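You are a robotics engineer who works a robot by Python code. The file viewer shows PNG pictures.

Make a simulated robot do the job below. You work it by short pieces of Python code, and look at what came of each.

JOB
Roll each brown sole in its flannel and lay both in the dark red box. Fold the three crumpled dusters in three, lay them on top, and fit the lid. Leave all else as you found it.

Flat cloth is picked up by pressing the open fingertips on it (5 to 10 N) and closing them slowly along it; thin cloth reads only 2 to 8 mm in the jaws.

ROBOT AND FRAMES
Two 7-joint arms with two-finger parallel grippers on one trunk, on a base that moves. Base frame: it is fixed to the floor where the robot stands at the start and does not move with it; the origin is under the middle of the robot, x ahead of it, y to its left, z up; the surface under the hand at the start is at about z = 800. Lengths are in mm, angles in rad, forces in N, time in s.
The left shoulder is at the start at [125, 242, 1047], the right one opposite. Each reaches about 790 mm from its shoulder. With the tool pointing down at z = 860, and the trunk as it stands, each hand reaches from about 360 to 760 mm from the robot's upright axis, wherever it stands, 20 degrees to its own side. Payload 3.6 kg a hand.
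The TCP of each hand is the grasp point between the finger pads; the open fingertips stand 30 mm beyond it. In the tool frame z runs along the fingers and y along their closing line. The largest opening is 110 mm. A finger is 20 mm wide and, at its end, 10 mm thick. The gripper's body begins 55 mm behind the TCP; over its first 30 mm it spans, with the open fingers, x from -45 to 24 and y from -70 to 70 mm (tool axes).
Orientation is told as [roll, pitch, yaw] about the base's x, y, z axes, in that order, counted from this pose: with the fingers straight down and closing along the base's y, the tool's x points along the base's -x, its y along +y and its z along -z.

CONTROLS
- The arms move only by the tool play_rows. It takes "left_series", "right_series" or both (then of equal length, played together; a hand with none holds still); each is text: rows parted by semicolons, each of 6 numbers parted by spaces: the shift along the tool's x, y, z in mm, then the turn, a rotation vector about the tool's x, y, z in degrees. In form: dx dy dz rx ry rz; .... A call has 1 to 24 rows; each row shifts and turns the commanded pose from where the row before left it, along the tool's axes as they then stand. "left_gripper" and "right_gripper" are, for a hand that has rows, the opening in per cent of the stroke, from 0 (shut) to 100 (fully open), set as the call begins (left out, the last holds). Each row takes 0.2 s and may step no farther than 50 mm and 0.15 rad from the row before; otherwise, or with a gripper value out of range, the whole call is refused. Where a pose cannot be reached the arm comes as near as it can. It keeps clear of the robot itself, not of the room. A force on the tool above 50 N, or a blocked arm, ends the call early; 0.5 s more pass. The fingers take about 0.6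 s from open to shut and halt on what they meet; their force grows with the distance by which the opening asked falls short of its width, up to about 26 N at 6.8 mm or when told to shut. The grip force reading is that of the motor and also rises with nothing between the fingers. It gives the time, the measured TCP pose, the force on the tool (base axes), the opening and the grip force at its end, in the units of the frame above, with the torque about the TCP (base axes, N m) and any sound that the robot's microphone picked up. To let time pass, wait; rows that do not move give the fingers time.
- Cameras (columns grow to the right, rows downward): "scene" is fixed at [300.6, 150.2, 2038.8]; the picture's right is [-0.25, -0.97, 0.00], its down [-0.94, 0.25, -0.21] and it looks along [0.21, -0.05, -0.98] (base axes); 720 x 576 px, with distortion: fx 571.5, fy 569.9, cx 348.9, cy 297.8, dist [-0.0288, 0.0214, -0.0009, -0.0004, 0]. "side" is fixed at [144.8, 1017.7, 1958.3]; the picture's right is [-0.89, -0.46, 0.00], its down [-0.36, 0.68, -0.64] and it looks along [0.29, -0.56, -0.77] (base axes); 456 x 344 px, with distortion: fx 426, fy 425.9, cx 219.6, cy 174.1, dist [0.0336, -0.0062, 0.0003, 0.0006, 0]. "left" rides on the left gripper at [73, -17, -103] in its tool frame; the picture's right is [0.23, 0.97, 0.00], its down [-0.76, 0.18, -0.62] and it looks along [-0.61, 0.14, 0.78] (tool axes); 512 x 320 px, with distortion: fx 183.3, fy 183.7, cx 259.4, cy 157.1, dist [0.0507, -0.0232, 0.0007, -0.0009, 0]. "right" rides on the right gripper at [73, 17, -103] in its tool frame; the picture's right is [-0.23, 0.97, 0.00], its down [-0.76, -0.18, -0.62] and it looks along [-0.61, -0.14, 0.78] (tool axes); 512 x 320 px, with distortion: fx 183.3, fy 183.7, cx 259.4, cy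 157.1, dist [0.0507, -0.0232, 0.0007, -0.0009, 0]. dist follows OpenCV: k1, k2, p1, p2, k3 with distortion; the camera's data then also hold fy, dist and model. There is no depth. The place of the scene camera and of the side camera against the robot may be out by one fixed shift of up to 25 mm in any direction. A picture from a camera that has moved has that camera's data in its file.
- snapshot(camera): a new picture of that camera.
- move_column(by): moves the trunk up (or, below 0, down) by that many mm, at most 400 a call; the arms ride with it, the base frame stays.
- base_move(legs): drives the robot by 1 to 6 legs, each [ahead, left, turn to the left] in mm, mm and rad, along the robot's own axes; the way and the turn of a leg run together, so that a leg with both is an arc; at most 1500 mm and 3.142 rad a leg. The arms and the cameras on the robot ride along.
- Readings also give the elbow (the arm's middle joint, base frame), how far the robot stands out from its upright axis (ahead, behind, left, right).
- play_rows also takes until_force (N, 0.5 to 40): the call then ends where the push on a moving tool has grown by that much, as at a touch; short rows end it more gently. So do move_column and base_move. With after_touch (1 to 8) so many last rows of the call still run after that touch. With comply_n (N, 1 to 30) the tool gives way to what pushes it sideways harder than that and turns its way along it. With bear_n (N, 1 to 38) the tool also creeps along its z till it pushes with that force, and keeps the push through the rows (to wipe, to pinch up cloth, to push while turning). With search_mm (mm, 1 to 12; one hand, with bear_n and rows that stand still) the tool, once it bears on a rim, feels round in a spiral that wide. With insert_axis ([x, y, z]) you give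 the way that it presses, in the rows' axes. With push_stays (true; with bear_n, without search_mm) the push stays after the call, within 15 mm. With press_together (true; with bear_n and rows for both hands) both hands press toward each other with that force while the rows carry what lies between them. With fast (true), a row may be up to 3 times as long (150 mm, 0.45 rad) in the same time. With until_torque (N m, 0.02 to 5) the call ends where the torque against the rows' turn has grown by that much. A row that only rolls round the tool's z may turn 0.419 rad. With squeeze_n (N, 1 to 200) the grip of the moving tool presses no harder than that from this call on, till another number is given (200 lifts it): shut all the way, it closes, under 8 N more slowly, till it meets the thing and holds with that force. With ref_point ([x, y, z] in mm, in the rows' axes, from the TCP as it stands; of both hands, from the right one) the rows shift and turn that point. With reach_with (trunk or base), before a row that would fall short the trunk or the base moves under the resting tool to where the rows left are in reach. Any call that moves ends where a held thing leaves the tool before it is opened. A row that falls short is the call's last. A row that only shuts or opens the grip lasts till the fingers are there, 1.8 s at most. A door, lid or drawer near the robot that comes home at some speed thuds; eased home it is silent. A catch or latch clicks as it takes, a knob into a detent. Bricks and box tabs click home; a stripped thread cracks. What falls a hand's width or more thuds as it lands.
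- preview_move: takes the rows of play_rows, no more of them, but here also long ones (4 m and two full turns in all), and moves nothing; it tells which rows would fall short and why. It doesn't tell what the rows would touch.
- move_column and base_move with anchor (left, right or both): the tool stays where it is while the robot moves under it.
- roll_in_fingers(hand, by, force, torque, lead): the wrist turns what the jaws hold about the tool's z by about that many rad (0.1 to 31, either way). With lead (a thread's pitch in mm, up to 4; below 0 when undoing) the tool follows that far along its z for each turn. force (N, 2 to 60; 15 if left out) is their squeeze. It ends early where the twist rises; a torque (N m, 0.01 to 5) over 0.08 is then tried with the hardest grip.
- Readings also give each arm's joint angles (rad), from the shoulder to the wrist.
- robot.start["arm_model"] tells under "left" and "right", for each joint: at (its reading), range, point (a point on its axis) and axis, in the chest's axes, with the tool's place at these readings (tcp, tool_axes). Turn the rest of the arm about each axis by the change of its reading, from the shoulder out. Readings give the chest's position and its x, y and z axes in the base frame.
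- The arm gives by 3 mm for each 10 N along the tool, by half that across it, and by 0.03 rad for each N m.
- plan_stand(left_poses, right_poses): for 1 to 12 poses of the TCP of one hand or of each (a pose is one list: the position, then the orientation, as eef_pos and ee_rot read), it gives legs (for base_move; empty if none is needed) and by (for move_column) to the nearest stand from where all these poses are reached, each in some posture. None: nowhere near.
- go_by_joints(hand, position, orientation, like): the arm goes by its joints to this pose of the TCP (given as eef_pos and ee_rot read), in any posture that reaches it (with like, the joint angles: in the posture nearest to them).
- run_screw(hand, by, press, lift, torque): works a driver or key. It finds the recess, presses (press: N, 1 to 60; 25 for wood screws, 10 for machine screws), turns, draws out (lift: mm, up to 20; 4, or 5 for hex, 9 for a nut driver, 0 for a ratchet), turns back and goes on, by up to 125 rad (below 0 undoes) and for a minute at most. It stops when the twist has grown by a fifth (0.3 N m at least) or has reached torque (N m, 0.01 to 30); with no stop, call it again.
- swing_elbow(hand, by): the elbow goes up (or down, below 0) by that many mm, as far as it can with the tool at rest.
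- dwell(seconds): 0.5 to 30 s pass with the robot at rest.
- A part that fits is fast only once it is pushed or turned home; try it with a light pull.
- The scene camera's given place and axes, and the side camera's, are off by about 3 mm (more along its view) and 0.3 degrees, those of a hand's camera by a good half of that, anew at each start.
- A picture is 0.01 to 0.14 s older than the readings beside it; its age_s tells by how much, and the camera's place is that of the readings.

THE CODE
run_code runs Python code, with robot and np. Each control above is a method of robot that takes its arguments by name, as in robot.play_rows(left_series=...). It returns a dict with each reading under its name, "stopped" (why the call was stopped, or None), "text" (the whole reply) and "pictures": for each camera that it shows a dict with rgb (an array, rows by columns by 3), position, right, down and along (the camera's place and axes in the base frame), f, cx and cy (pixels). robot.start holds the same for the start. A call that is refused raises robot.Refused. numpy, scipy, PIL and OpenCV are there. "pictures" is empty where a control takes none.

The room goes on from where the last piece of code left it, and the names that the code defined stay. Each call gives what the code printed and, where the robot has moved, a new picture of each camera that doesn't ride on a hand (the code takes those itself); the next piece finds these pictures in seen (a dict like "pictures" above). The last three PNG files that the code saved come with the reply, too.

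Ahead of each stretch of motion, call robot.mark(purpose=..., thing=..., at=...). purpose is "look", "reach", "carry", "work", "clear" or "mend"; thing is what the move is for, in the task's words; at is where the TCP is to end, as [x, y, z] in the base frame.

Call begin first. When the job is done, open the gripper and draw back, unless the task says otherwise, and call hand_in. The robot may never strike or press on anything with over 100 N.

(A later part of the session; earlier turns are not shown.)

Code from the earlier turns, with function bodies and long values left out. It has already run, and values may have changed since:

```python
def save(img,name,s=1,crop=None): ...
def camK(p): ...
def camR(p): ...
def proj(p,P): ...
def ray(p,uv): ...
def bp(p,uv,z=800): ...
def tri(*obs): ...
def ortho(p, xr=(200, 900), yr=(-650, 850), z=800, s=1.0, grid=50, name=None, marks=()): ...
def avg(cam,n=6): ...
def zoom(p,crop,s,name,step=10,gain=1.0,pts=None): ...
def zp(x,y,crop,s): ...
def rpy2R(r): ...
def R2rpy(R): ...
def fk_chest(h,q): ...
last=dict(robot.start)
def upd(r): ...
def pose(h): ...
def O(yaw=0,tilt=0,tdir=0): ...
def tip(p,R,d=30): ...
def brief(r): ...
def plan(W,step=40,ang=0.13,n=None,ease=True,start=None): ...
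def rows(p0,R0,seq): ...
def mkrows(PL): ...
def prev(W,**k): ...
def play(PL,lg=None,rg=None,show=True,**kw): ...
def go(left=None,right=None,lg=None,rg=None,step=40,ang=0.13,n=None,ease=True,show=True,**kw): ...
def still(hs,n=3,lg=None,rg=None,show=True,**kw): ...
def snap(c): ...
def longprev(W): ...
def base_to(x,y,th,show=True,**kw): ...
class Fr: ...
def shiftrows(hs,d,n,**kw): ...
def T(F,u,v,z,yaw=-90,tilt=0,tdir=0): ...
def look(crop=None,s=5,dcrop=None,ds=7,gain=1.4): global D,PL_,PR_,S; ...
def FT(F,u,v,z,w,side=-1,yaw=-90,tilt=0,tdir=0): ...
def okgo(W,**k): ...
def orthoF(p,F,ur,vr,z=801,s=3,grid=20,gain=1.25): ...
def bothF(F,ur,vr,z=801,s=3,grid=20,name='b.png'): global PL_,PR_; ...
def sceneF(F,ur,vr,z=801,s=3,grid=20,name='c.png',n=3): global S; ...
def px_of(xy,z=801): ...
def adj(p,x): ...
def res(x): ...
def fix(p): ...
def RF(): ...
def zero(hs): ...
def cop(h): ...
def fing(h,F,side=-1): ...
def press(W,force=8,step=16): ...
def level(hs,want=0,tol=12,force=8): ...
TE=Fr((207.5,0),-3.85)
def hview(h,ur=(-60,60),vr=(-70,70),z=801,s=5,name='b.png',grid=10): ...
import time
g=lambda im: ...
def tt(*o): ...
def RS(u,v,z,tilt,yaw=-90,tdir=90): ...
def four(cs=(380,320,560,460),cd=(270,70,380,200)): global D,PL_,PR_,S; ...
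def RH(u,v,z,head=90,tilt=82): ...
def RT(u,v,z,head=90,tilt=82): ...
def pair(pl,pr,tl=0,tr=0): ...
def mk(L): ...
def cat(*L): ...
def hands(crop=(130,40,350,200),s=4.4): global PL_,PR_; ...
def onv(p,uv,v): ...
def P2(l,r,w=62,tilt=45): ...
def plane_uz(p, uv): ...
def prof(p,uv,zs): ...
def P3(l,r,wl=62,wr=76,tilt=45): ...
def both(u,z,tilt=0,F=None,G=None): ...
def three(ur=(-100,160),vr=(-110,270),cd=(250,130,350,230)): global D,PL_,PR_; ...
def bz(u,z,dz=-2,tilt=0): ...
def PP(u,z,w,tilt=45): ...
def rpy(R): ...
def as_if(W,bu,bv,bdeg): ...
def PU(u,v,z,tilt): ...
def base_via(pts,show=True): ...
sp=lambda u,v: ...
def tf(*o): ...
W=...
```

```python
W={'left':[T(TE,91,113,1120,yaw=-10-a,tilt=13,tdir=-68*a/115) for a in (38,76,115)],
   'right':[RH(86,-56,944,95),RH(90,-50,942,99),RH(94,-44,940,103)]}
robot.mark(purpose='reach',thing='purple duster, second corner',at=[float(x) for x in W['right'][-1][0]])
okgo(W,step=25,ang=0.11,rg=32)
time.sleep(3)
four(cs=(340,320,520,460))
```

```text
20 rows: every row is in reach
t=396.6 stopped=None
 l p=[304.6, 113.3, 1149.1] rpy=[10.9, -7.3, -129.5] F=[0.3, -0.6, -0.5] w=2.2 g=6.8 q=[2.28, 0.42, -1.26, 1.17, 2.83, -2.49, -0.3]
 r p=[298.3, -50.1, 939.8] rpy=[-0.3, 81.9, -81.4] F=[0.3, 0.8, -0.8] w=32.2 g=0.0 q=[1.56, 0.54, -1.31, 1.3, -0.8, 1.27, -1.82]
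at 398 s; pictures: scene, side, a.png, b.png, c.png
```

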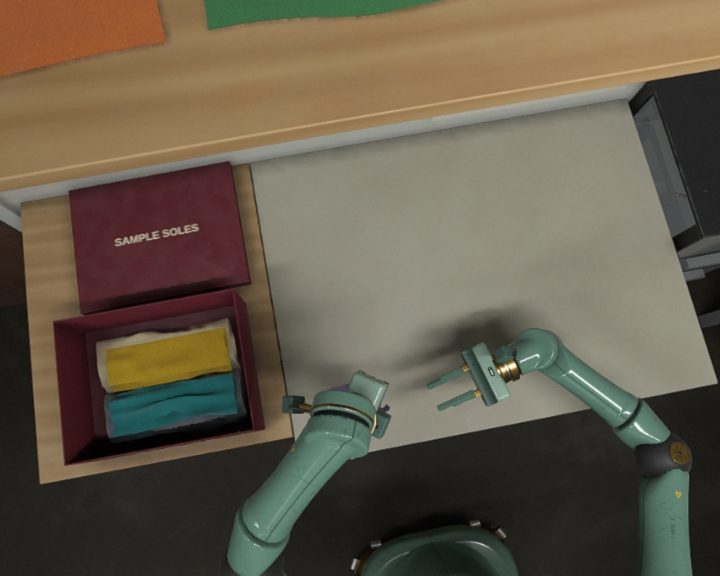

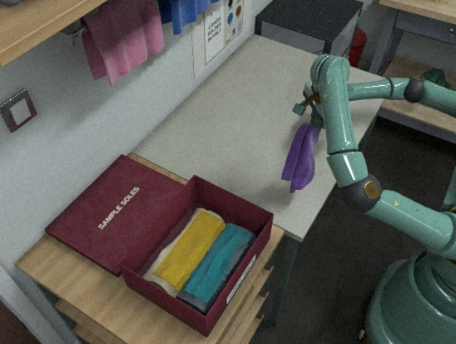

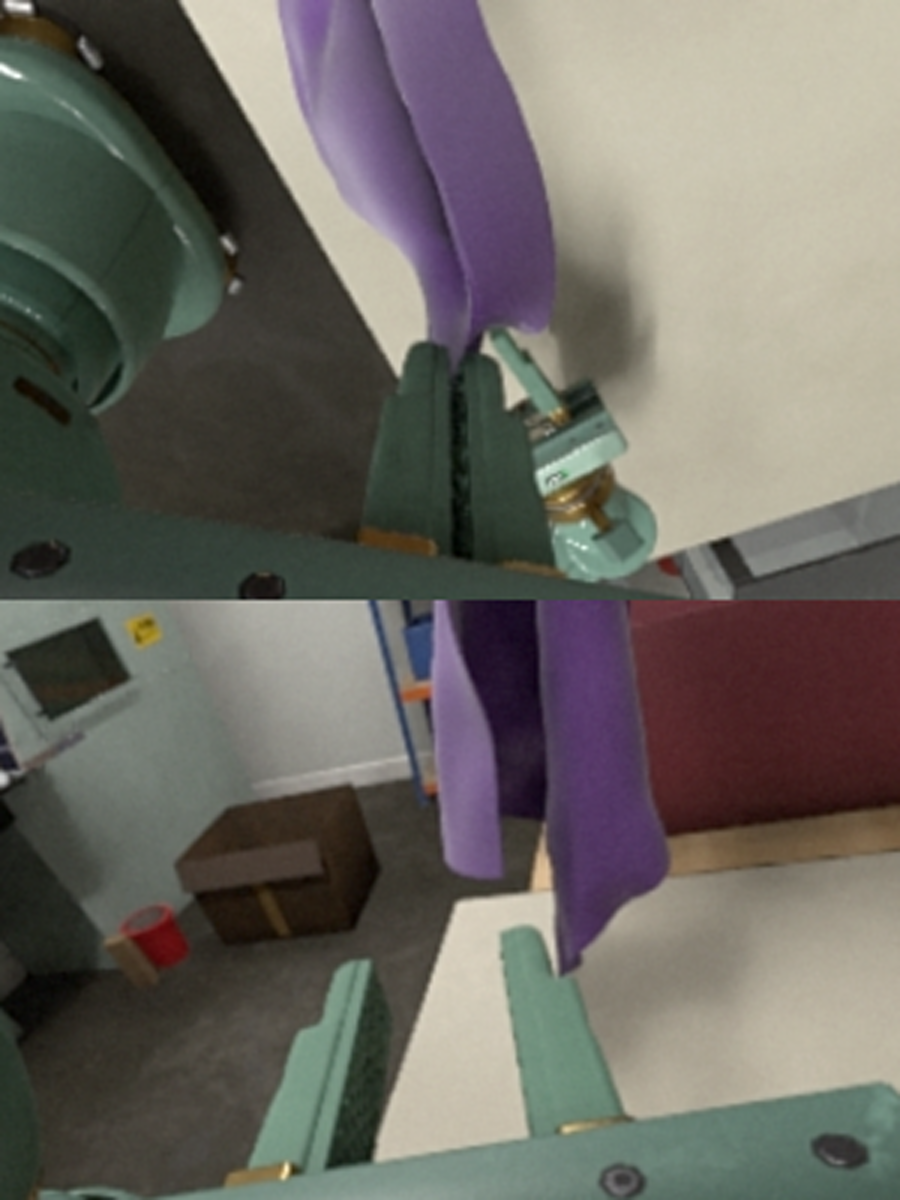

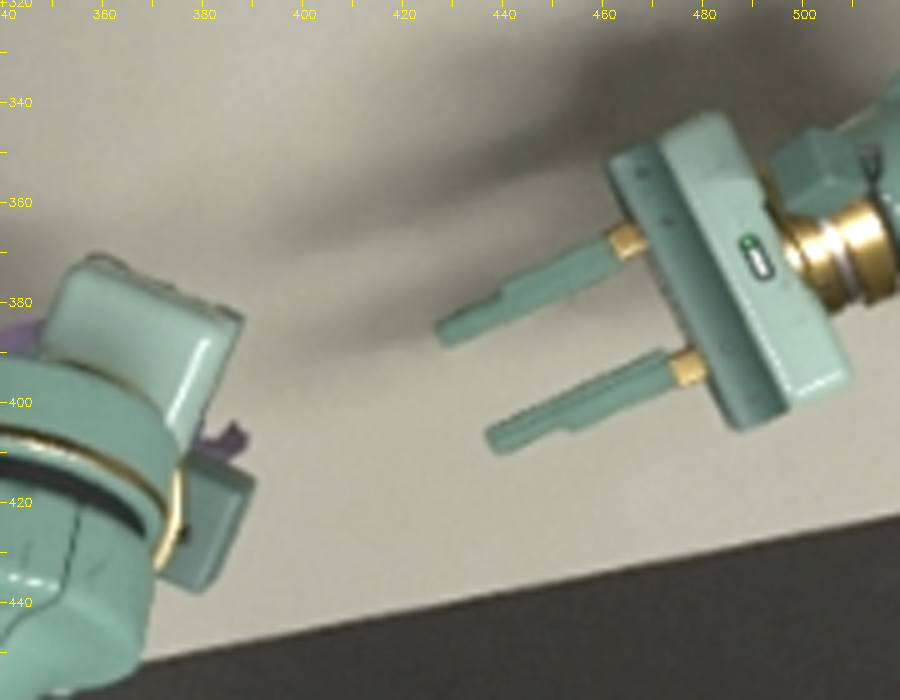

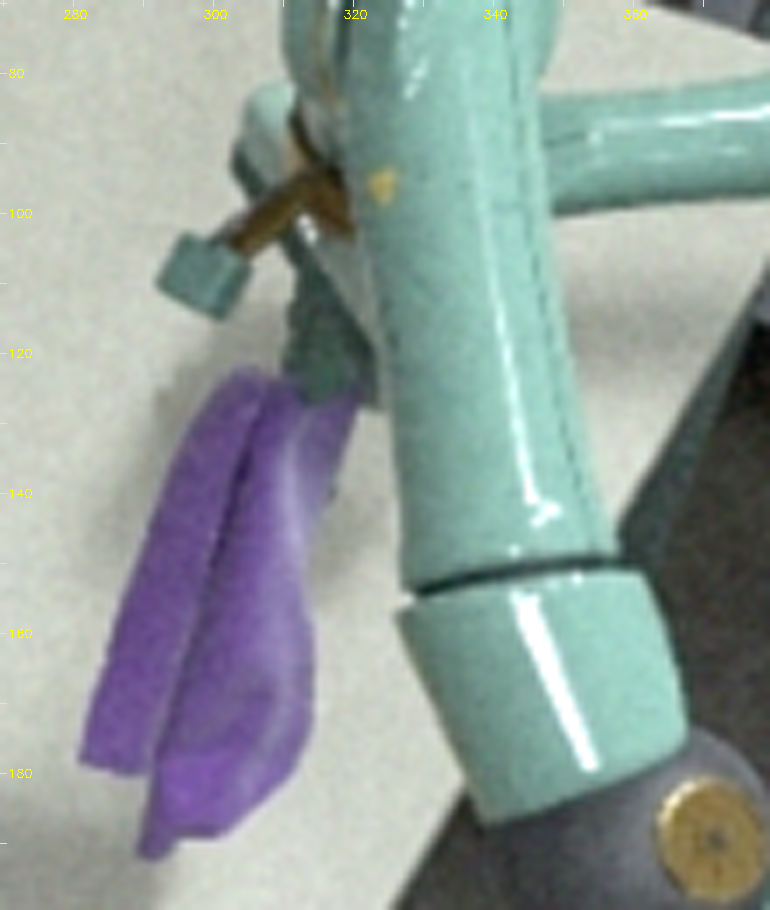

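```python
PR_=avg('right',3); S=fix(avg('scene',4))
cr=(230,0,350,140); cs=(365,390,405,425)
zoom(PR_,cr,7,'a.png',gain=1.2); zoom(S,cs,20,'b.png',gain=1.2,step=5)
print(tt((PR_,zp(500,277,(110,0),3)),(S,zp(235,425,(340,320),5))))
print(tt((PR_,zp(447,265,(110,0),3)),(S,zp(235,460,(340,320),5))))
```

```text
(array([ 88.4,  71.8, 918.7]), [1.4, 1.4])
(array([ 71.8,  73.8, 925.8]), [5.2, 5.2])
at 398 s; pictures: a.png, b.png
```

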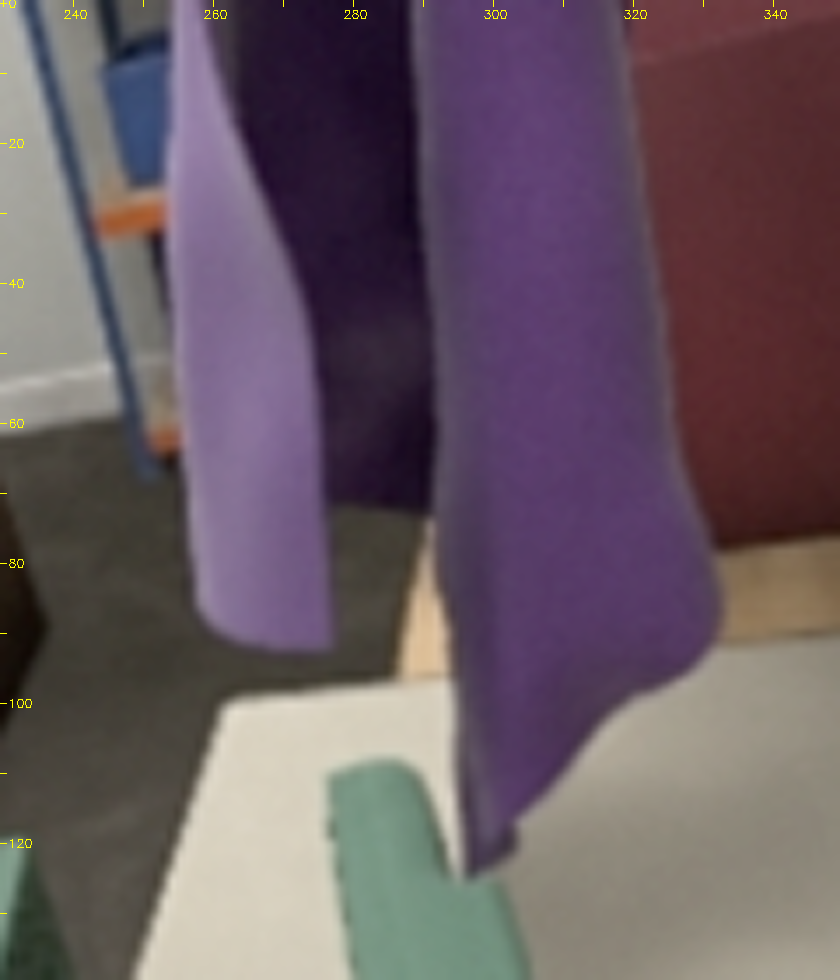

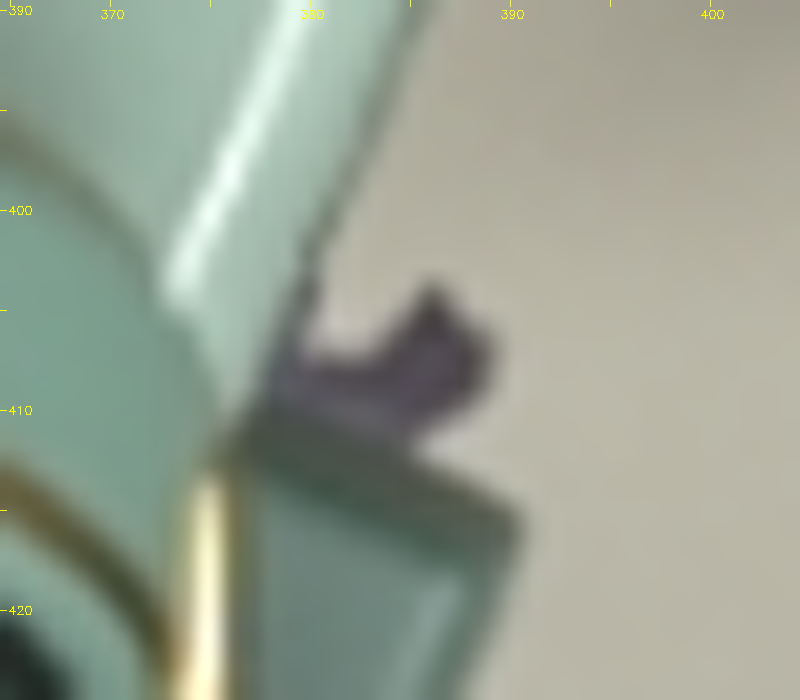

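```python
D=fix(avg('side',4)); PL_=avg('left',3)
print('a',tt((PR_,(296,125)),(D,zp(140,855,(270,70),7))))
print('b',tt((PR_,(296,125)),(D,zp(80,762,(270,70),7))))
print('c',tt((PR_,(331,92)),(D,zp(80,762,(270,70),7))))
print('d',tt((PR_,(303,119)),(D,zp(140,855,(270,70),7))))
for uv in ((386,403.5),(389,407),(385,411.5)): print(TE.inv(bp(S,uv,921)))
for uv in ((290,20),(291,50),(293,85),(295,110)): print(uv,[onv(PR_,uv,v).round(0) for v in (90,110,130)])
save(g(PL_['rgb']),'a.png',2); save(g(PR_['rgb']),'b.png',2); zoom(D,(270,110,330,200),10,'c.png',gain=1.4)
```

```text
a (array([103.4, 136.5, 817.3]), [4.9, 4.9])
b (array([126.6, 115.1, 839.9]), [25.7, 25.7])
c (array([149.3, 140.5, 869.2]), [4.6, 4.6])
d (array([108.8, 142. , 823.6]), [2.0, 2.0])
[ 91.7  72.8 921. ]
[ 84.1  68.5 921. ]
[ 77.3  77.8 921. ]
(290, 20) [array([108.,  90., 980.]), array([106., 110., 976.]), array([104., 130., 971.])]
(291, 50) [array([106.,  90., 954.]), array([104., 110., 947.]), array([102., 130., 941.])]
(293, 85) [array([105.,  90., 915.]), array([103., 110., 905.]), array([101., 130., 894.])]
(295, 110) [array([105.,  90., 879.]), array([102., 110., 866.]), array([100., 130., 852.])]
at 398 s; pictures: a.png, b.png, c.png
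```

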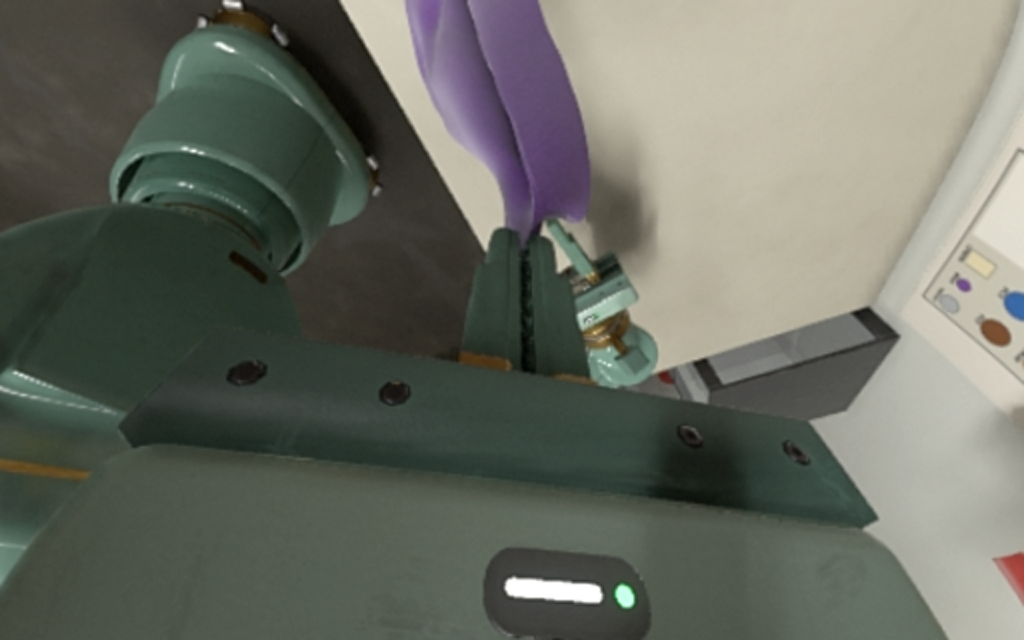

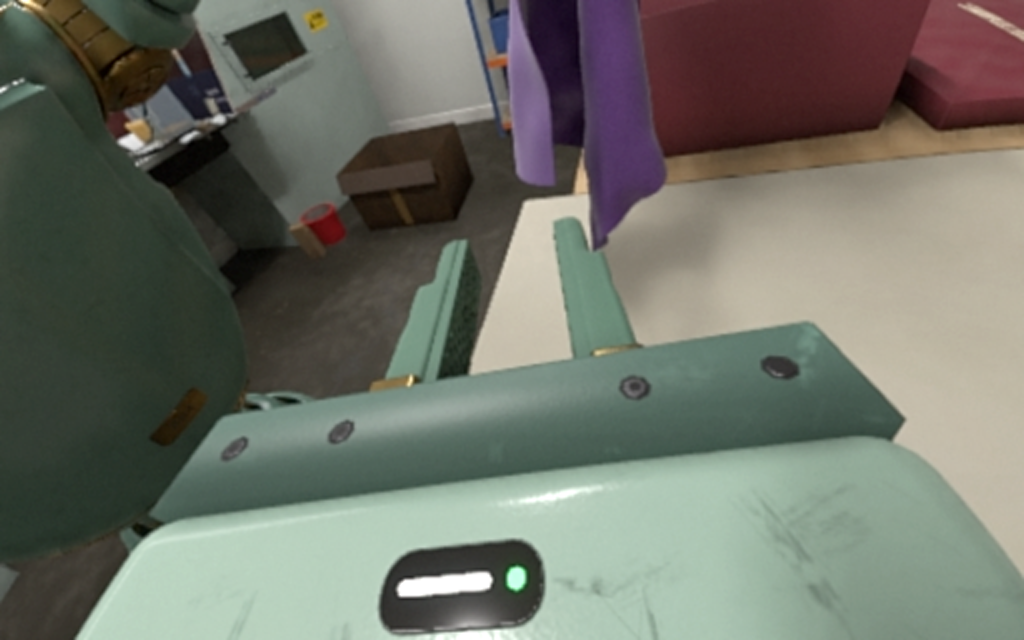

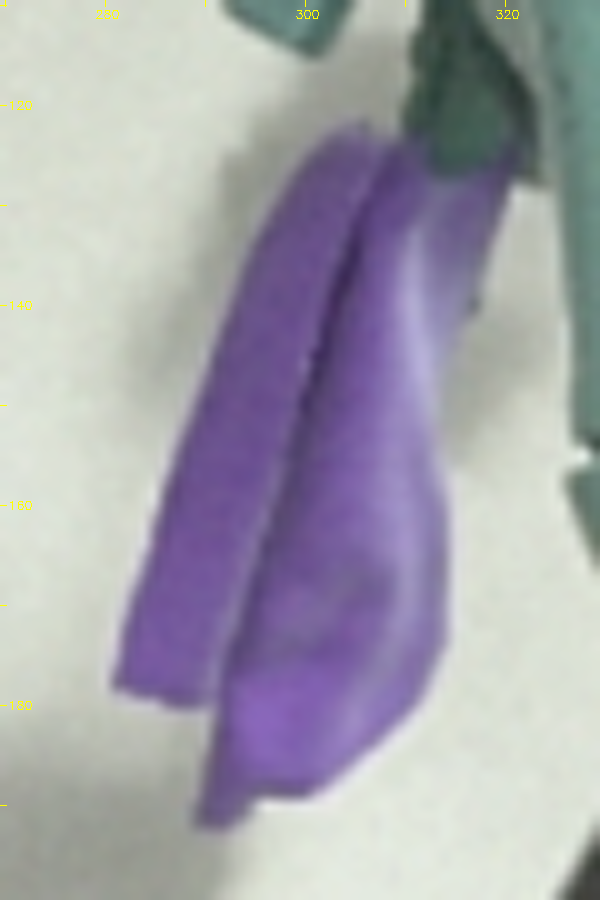

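```python
W={'left':[T(TE,98,110,1120,yaw=-143,tilt=13,tdir=-70),T(TE,104,106,1120,yaw=-160,tilt=13,tdir=-72)],
   'right':[RT(96,10,932,113),RT(98,36,927,122)]}
robot.mark(purpose='reach',thing='purple duster, second corner',at=[float(x) for x in W['right'][-1][0]])
okgo(W,step=14,ang=0.075,rg=28)
time.sleep(3)
PR_=avg('right',2); S=fix(avg('scene',3)); PL_=avg('left',2); D=fix(avg('side',2))
cr=(210,10,350,170); cs=(350,375,430,445)
zoom(PR_,cr,6,'a.png',gain=1.2); zoom(S,cs,11,'b.png',gain=1.2,step=5); zoom(PL_,(150,0,370,180),4,'c.png',gain=1.2)
```

```text
10 rows: every row is in reach
t=400.2 stopped=None
 l p=[315.8, 105.5, 1149.8] rpy=[12.7, 0.0, -163.9] F=[0.1, -0.3, -0.2] w=2.2 g=6.4 q=[2.28, 0.36, -1.25, 1.08, 2.82, -2.53, -0.92]
 r p=[321.1, 3.5, 930.7] rpy=[-1.7, 82.2, -63.4] F=[0.5, 0.4, -1.5] w=28.2 g=0.0 q=[1.7, -0.01, -1.5, 0.37, -1.03, 2.15, -2.46]
at 401 s; pictures: scene, side, a.png, b.png, c.png
```

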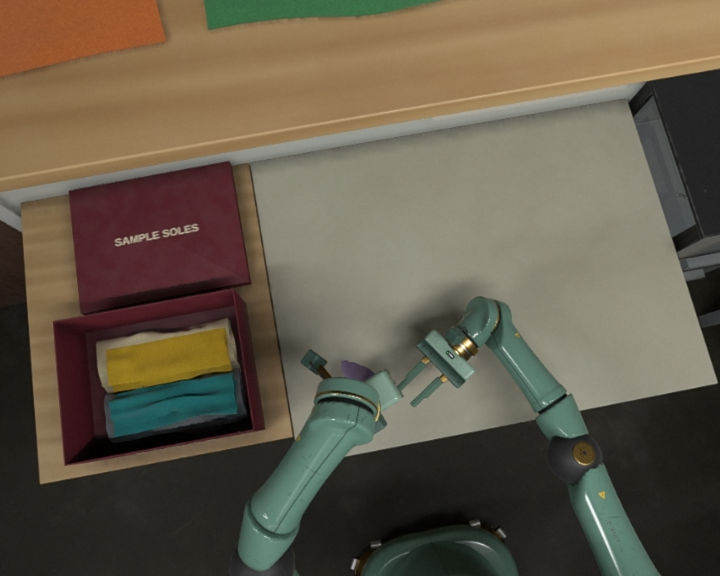

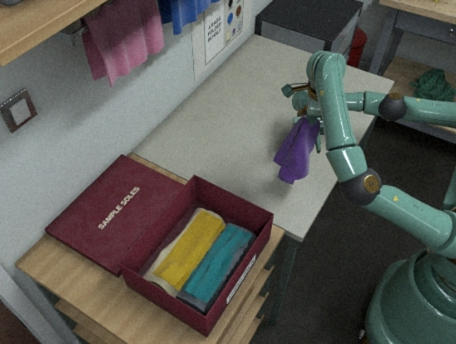

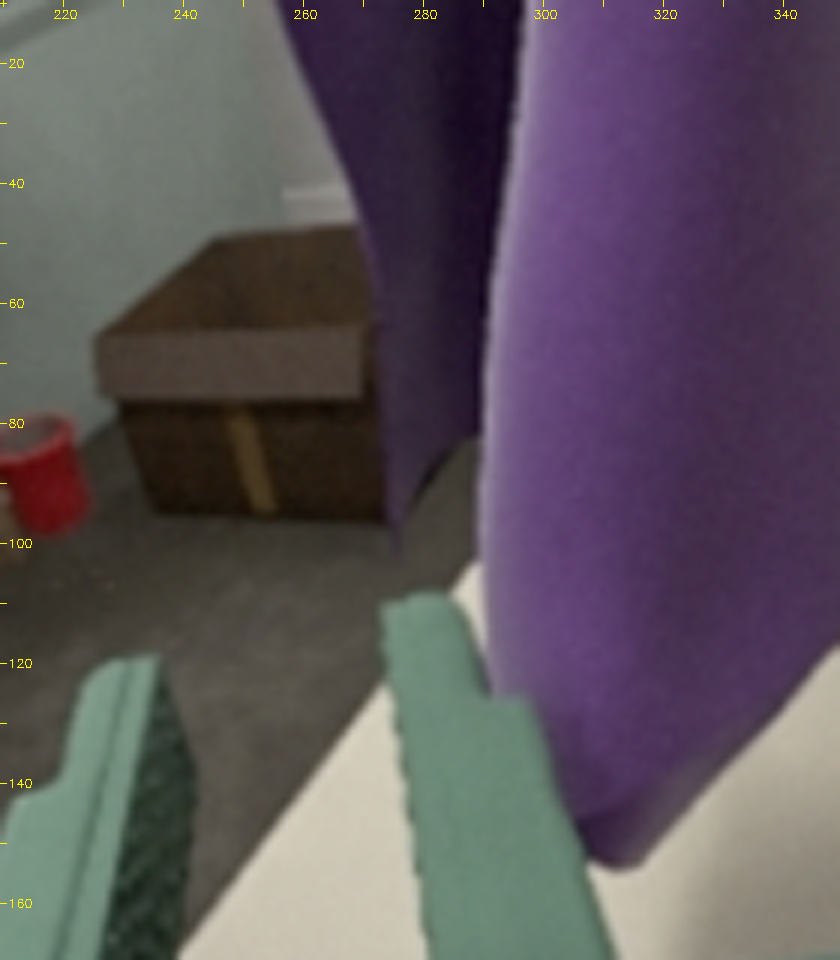

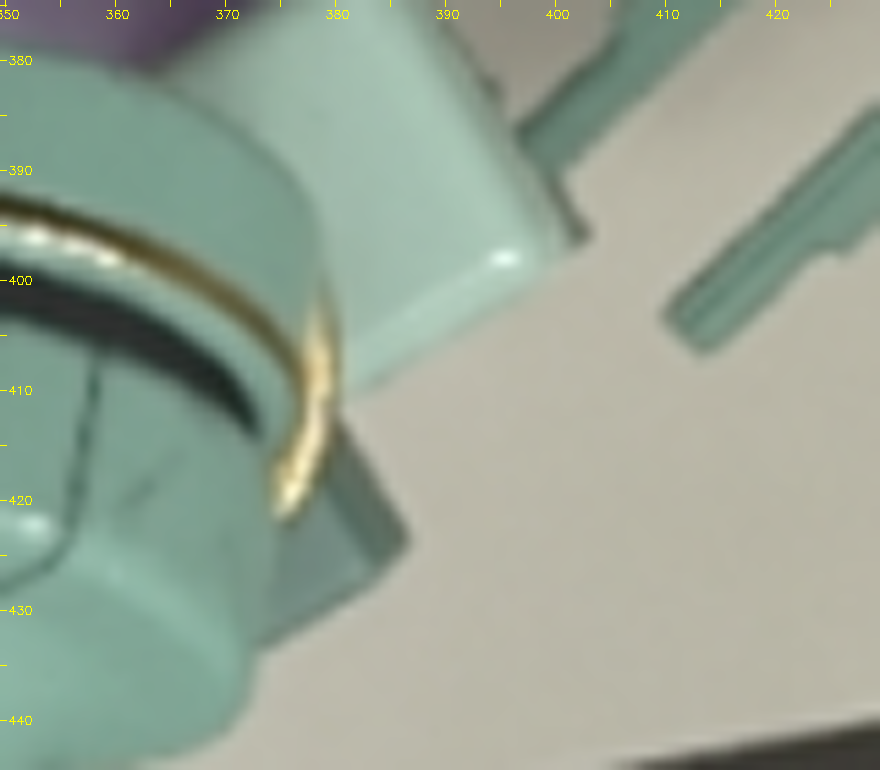

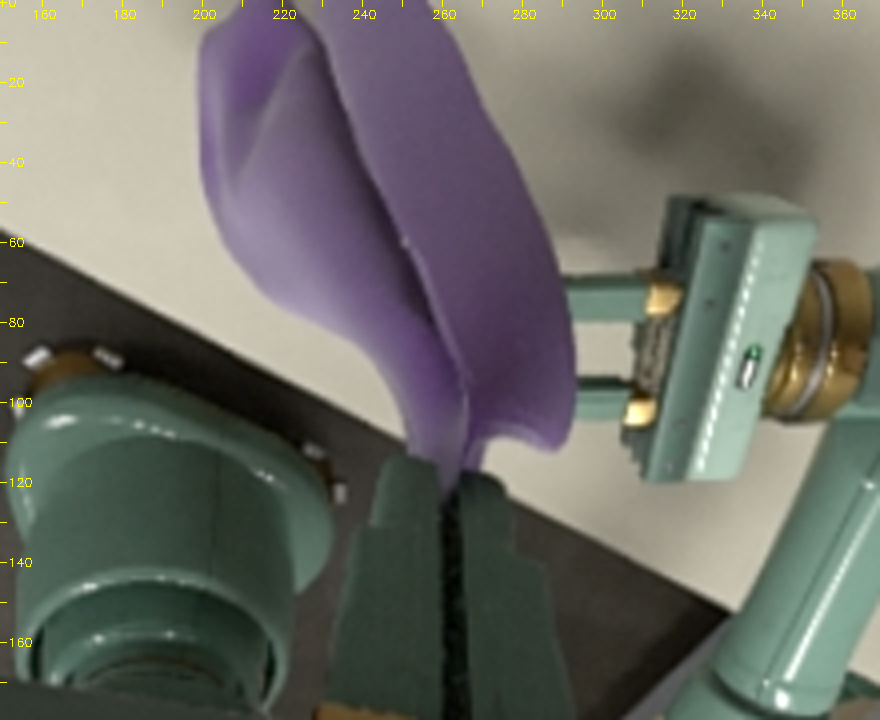

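```python
p,R=pose('right'); tp=p+R[:,2]*30
for z in (914,919,924):
    X=bp(PR_,(275.3,101.5),z); print(z,TE.inv(X),(R.T@(X-tp)).round(1))
for uv,z in (((284,85),926),((289,82),930),((272,55),960),((257,10),1000),((290,100),915),((290,100),925)):
    d=ray(PR_,uv)[0]; o=PR_['position']
    print(uv,[ (R.T@(o+d*t-tp)).round(0).tolist() for t in (170,190,210)])
zoom(PR_,(250,60,310,125),14,'a.png',gain=2.2,step=5); zoom(D,(270,100,350,200),9,'c.png',gain=1.4)
```

```text
914 [ 81.3  92.4 914. ] [-4.9 16.5 57.2]
919 [ 85.9  85.1 919. ] [-1.1 16.5 48. ]
924 [ 90.5  77.8 924. ] [ 2.7 16.5 38.8]
(284, 85) [[19.0, 26.0, 28.0], [13.0, 27.0, 47.0], [7.0, 28.0, 66.0]]
(289, 82) [[21.0, 31.0, 29.0], [15.0, 32.0, 47.0], [8.0, 34.0, 66.0]]
(272, 55) [[43.0, 20.0, 35.0], [39.0, 21.0, 54.0], [35.0, 21.0, 74.0]]
(257, 10) [[72.0, 15.0, 37.0], [72.0, 15.0, 57.0], [72.0, 15.0, 77.0]]
(290, 100) [[7.0, 29.0, 24.0], [-0.0, 31.0, 42.0], [-8.0, 32.0, 60.0]]
(290, 100) [[7.0, 29.0, 24.0], [-0.0, 31.0, 42.0], [-8.0, 32.0, 60.0]]
at 401 s; pictures: a.png, c.png
```

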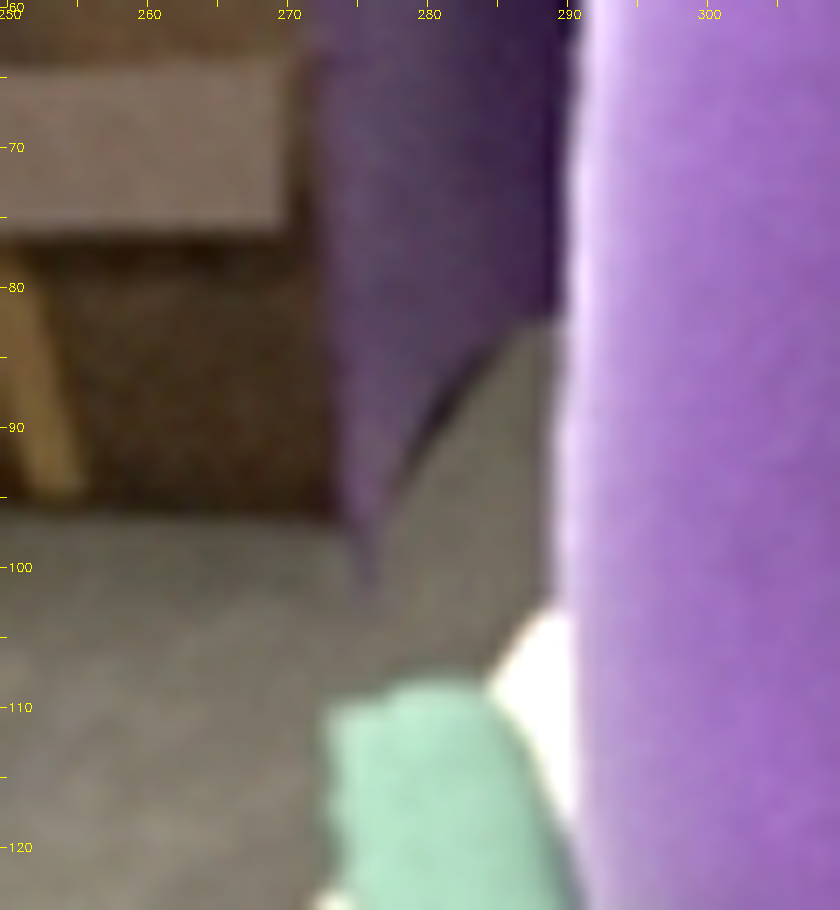

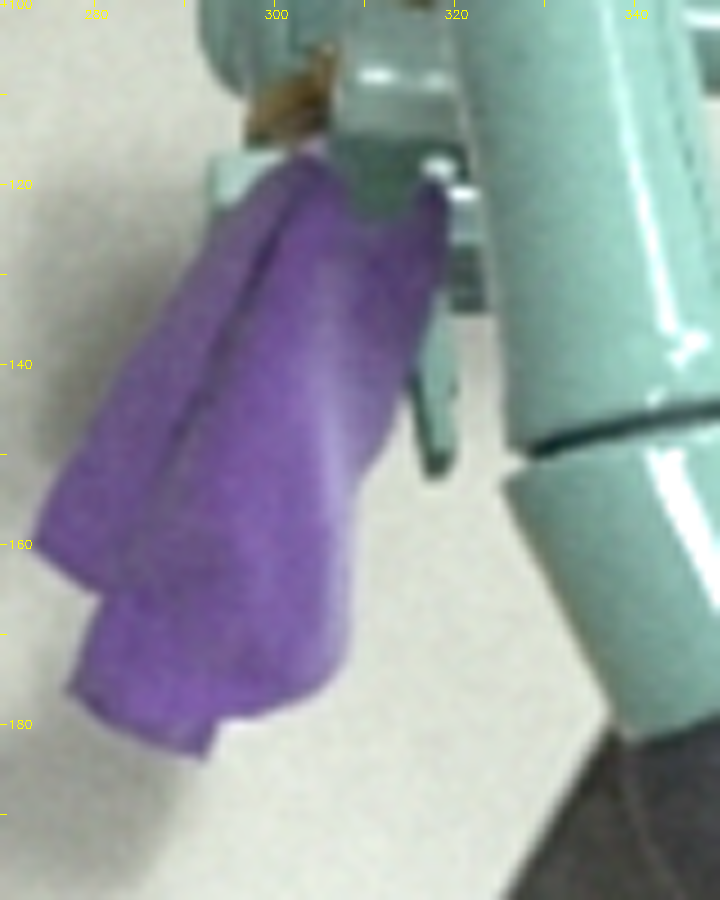

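```python
PR0=PR_
W={'right':[RT(91,62,927,110)]}
robot.mark(purpose='reach',thing='purple duster, second corner',at=[float(x) for x in W['right'][-1][0]])
okgo(W,step=12,ang=0.06,rg=17)
PR_=avg('right',3)
zoom(PR_,(220,40,340,170),7,'a.png',gain=1.7,step=5)
```

```text
5 rows: every row is in reach
t=402.7 stopped=None
 l p=[315.8, 105.4, 1149.8] rpy=[12.7, 0.0, -163.8] F=[0.2, -0.5, -0.2] w=2.2 g=6.9 q=[2.28, 0.36, -1.25, 1.08, 2.82, -2.52, -0.92]
 r p=[311.3, 26.4, 931.4] rpy=[1.8, 82.2, -72.2] F=[0.4, 0.7, -1.3] w=17.2 g=0.1 q=[1.6, 0.25, -1.34, 1.0, -0.86, 1.43, -1.94]
at 403 s; pictures: scene, side, a.png
```

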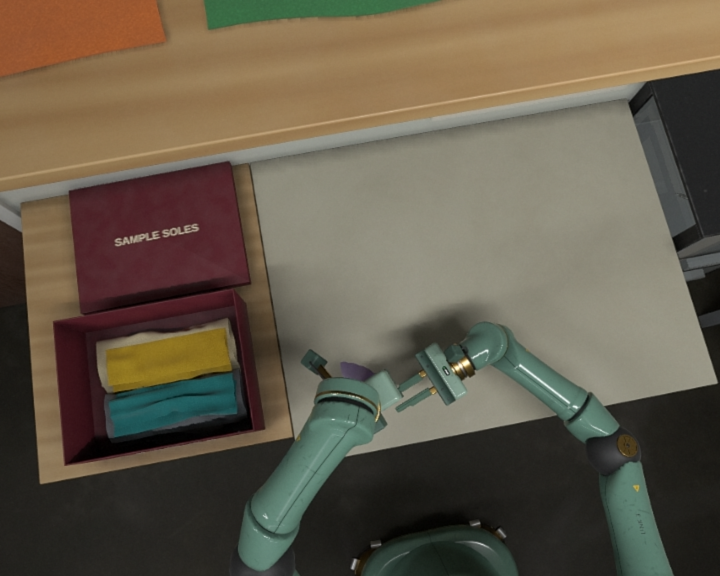

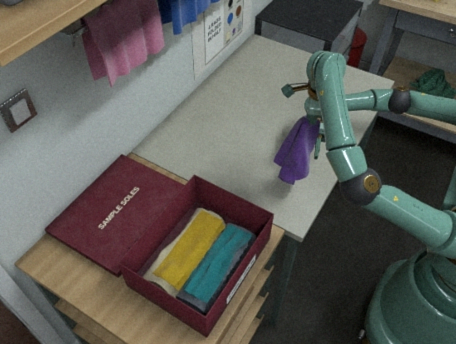

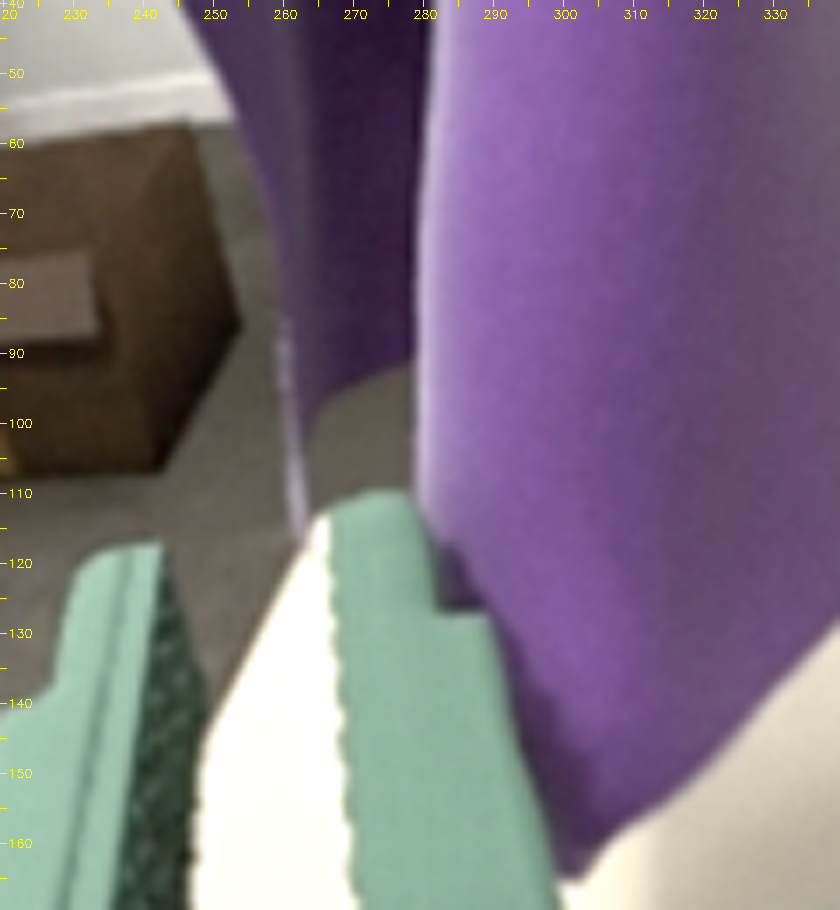

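```python
p,R=pose('right'); tp=p+R[:,2]*30
for a,b in (((275.6,102.5),(262.7,118)),((275.6,102.5),(262.7,116)),((275.6,103.5),(263,120))):
    X,e=tri((PR0,a),(PR_,b)); print(TE.inv(X),e,(R.T@(X-tp)).round(1))
X,e=tri((PR0,(289,100)),(PR_,(278.5,108))); print('fold',TE.inv(X),e,(R.T@(X-tp)).round(1))
zoom(PR_,(245,85,295,135),16,'a.png',gain=1.0,step=5)
```

```text
[ 80.3  94.8 911.8] [0.6, 0.6] [-10.6   0.7  37.2]
[ 79.5  97.  911.5] [1.5, 1.5] [-10.6   0.6  39.5]
[ 81.8  91.6 912.3] [0.1, 0.1] [-10.6   1.   33.6]
fold [ 99.8  90.  922.9] [3.4, 3.4] [-1.2 17.4 24.7]
at 403 s; pictures: a.png
```

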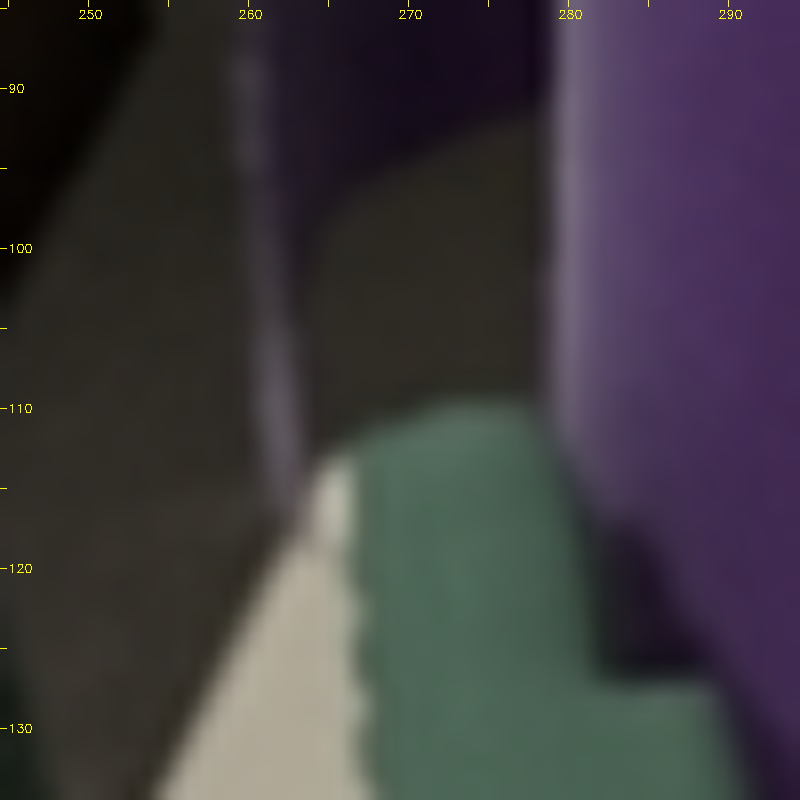

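```python
p,R=pose('right')
tgt=p+R@np.array([-4,-1,54.])
robot.mark(purpose='reach',thing='purple duster, second corner',at=[float(x) for x in tgt])
okgo({'right':[(tgt,R)]},step=12,rg=14)
PR1=PR_; PR_=avg('right',3)
zoom(PR_,(220,40,340,170),7,'a.png',gain=1.7,step=5)
```

```text
6 rows: every row is in reach
t=404.5 stopped=None
 l p=[315.8, 105.3, 1149.8] rpy=[12.7, 0.0, -163.9] F=[0.1, -0.5, -0.3] w=2.2 g=7.4 q=[2.28, 0.36, -1.25, 1.08, 2.82, -2.52, -0.92]
 r p=[295.2, 77.6, 919.6] rpy=[1.6, 82.2, -72.3] F=[0.6, 1.0, -1.5] w=14.2 g=0.1 q=[1.56, 0.17, -1.33, 1.02, -0.87, 1.3, -1.88]
at 405 s; pictures: scene, side, a.png
```

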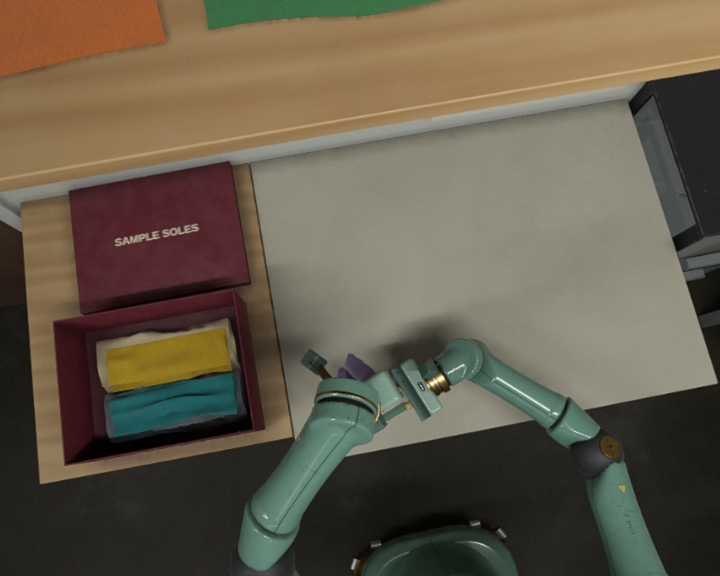

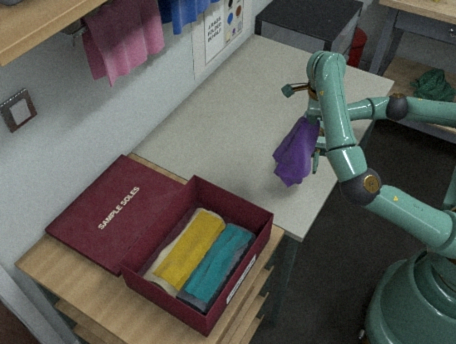

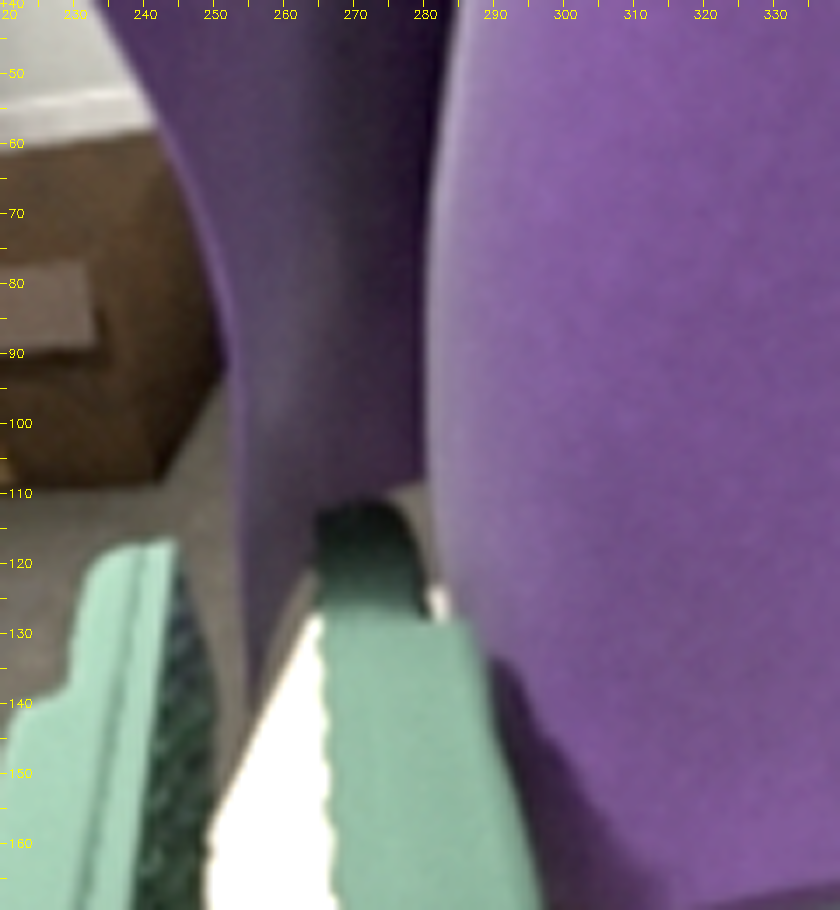

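```python
p,R=pose('right'); tp=p+R[:,2]*30
for uv in ((255.5,143),(254.5,125),(253,105)):
    d=ray(PR_,uv)[0]; o=PR_['position']
    print(uv,[ (R.T@(o+d*t-tp)).round(0).tolist() for t in (125,135,145,155,165)])
print(tt((PR1,(263.3,119.3)),(PR_,(255.5,143))))
S=fix(avg('scene',2)); D=fix(avg('side',3)); zoom(D,(270,100,350,200),9,'c.png',gain=1.4)
zoom(PR_,(235,100,285,160),14,'a.png',gain=1.3,step=5)
```

```text
(255.5, 143) [[5.0, -2.0, -29.0], [0.0, -3.0, -21.0], [-5.0, -4.0, -13.0], [-11.0, -6.0, -4.0], [-16.0, -7.0, 4.0]]
(254.5, 125) [[16.0, 0.0, -23.0], [11.0, -1.0, -14.0], [6.0, -2.0, -5.0], [2.0, -4.0, 3.0], [-3.0, -5.0, 12.0]]
(253, 105) [[27.0, 2.0, -17.0], [23.0, 1.0, -8.0], [20.0, -0.0, 1.0], [16.0, -2.0, 10.0], [12.0, -3.0, 19.0]]
(array([ 76.3,  97. , 910.7]), [3.8, 3.8])
at 406 s; pictures: c.png, a.png
```

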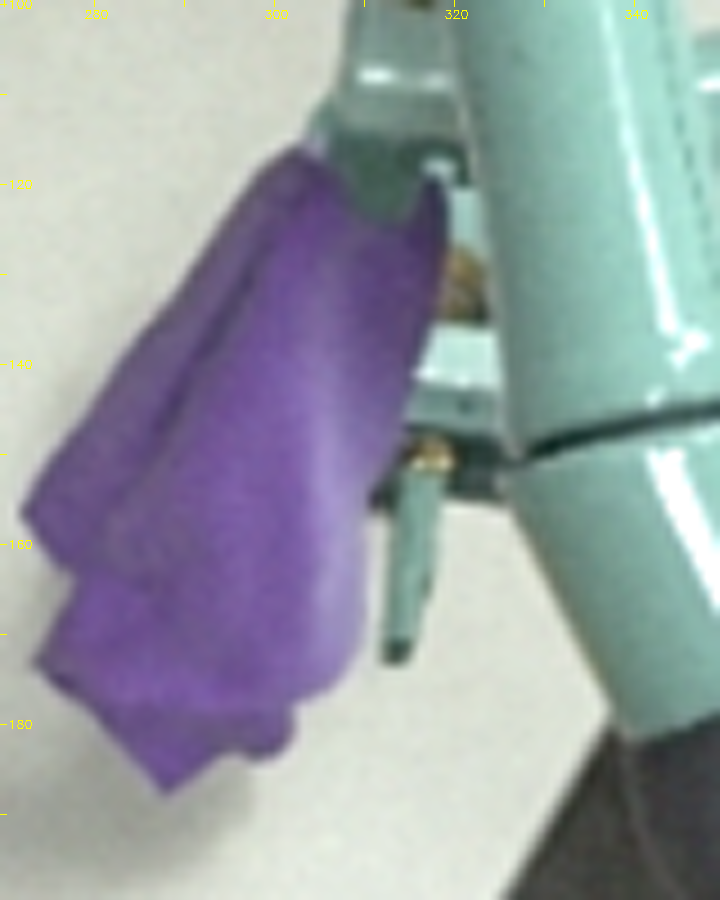

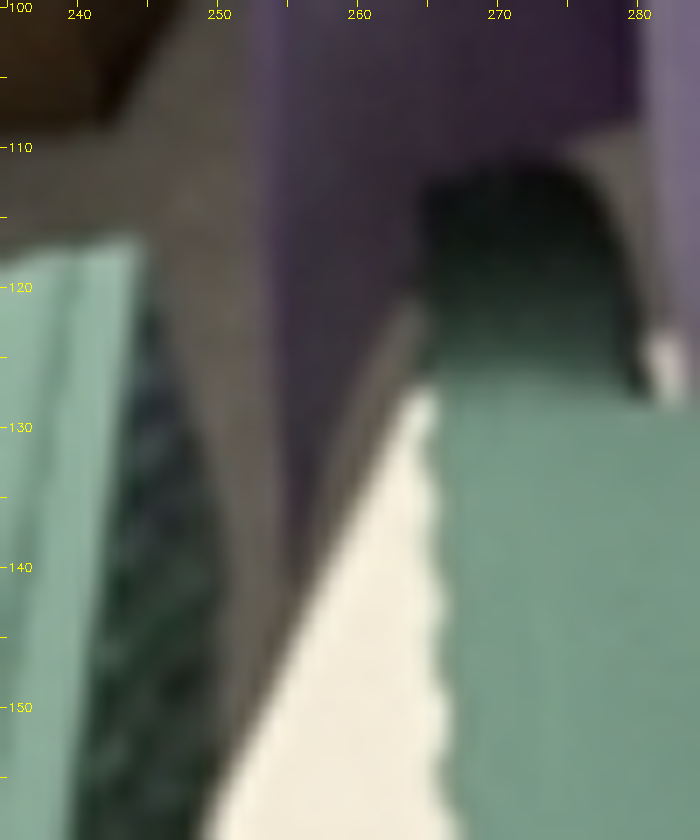

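```python
p,R=pose('right')
tgt=p+R@np.array([0,-3,10.])
robot.mark(purpose='reach',thing='purple duster, second corner',at=[float(x) for x in tgt])
play({'right':[(p+(tgt-p)*0.5,R),(tgt,R)]},show=False)
PR_=avg('right',2); zoom(PR_,(220,70,320,170),8,'a.png',gain=1.5,step=5)
p,R=pose('right'); tp=p+R[:,2]*30
im=PR_['rgb']
```

```text
at 407 s; pictures: scene, side, a.png
```

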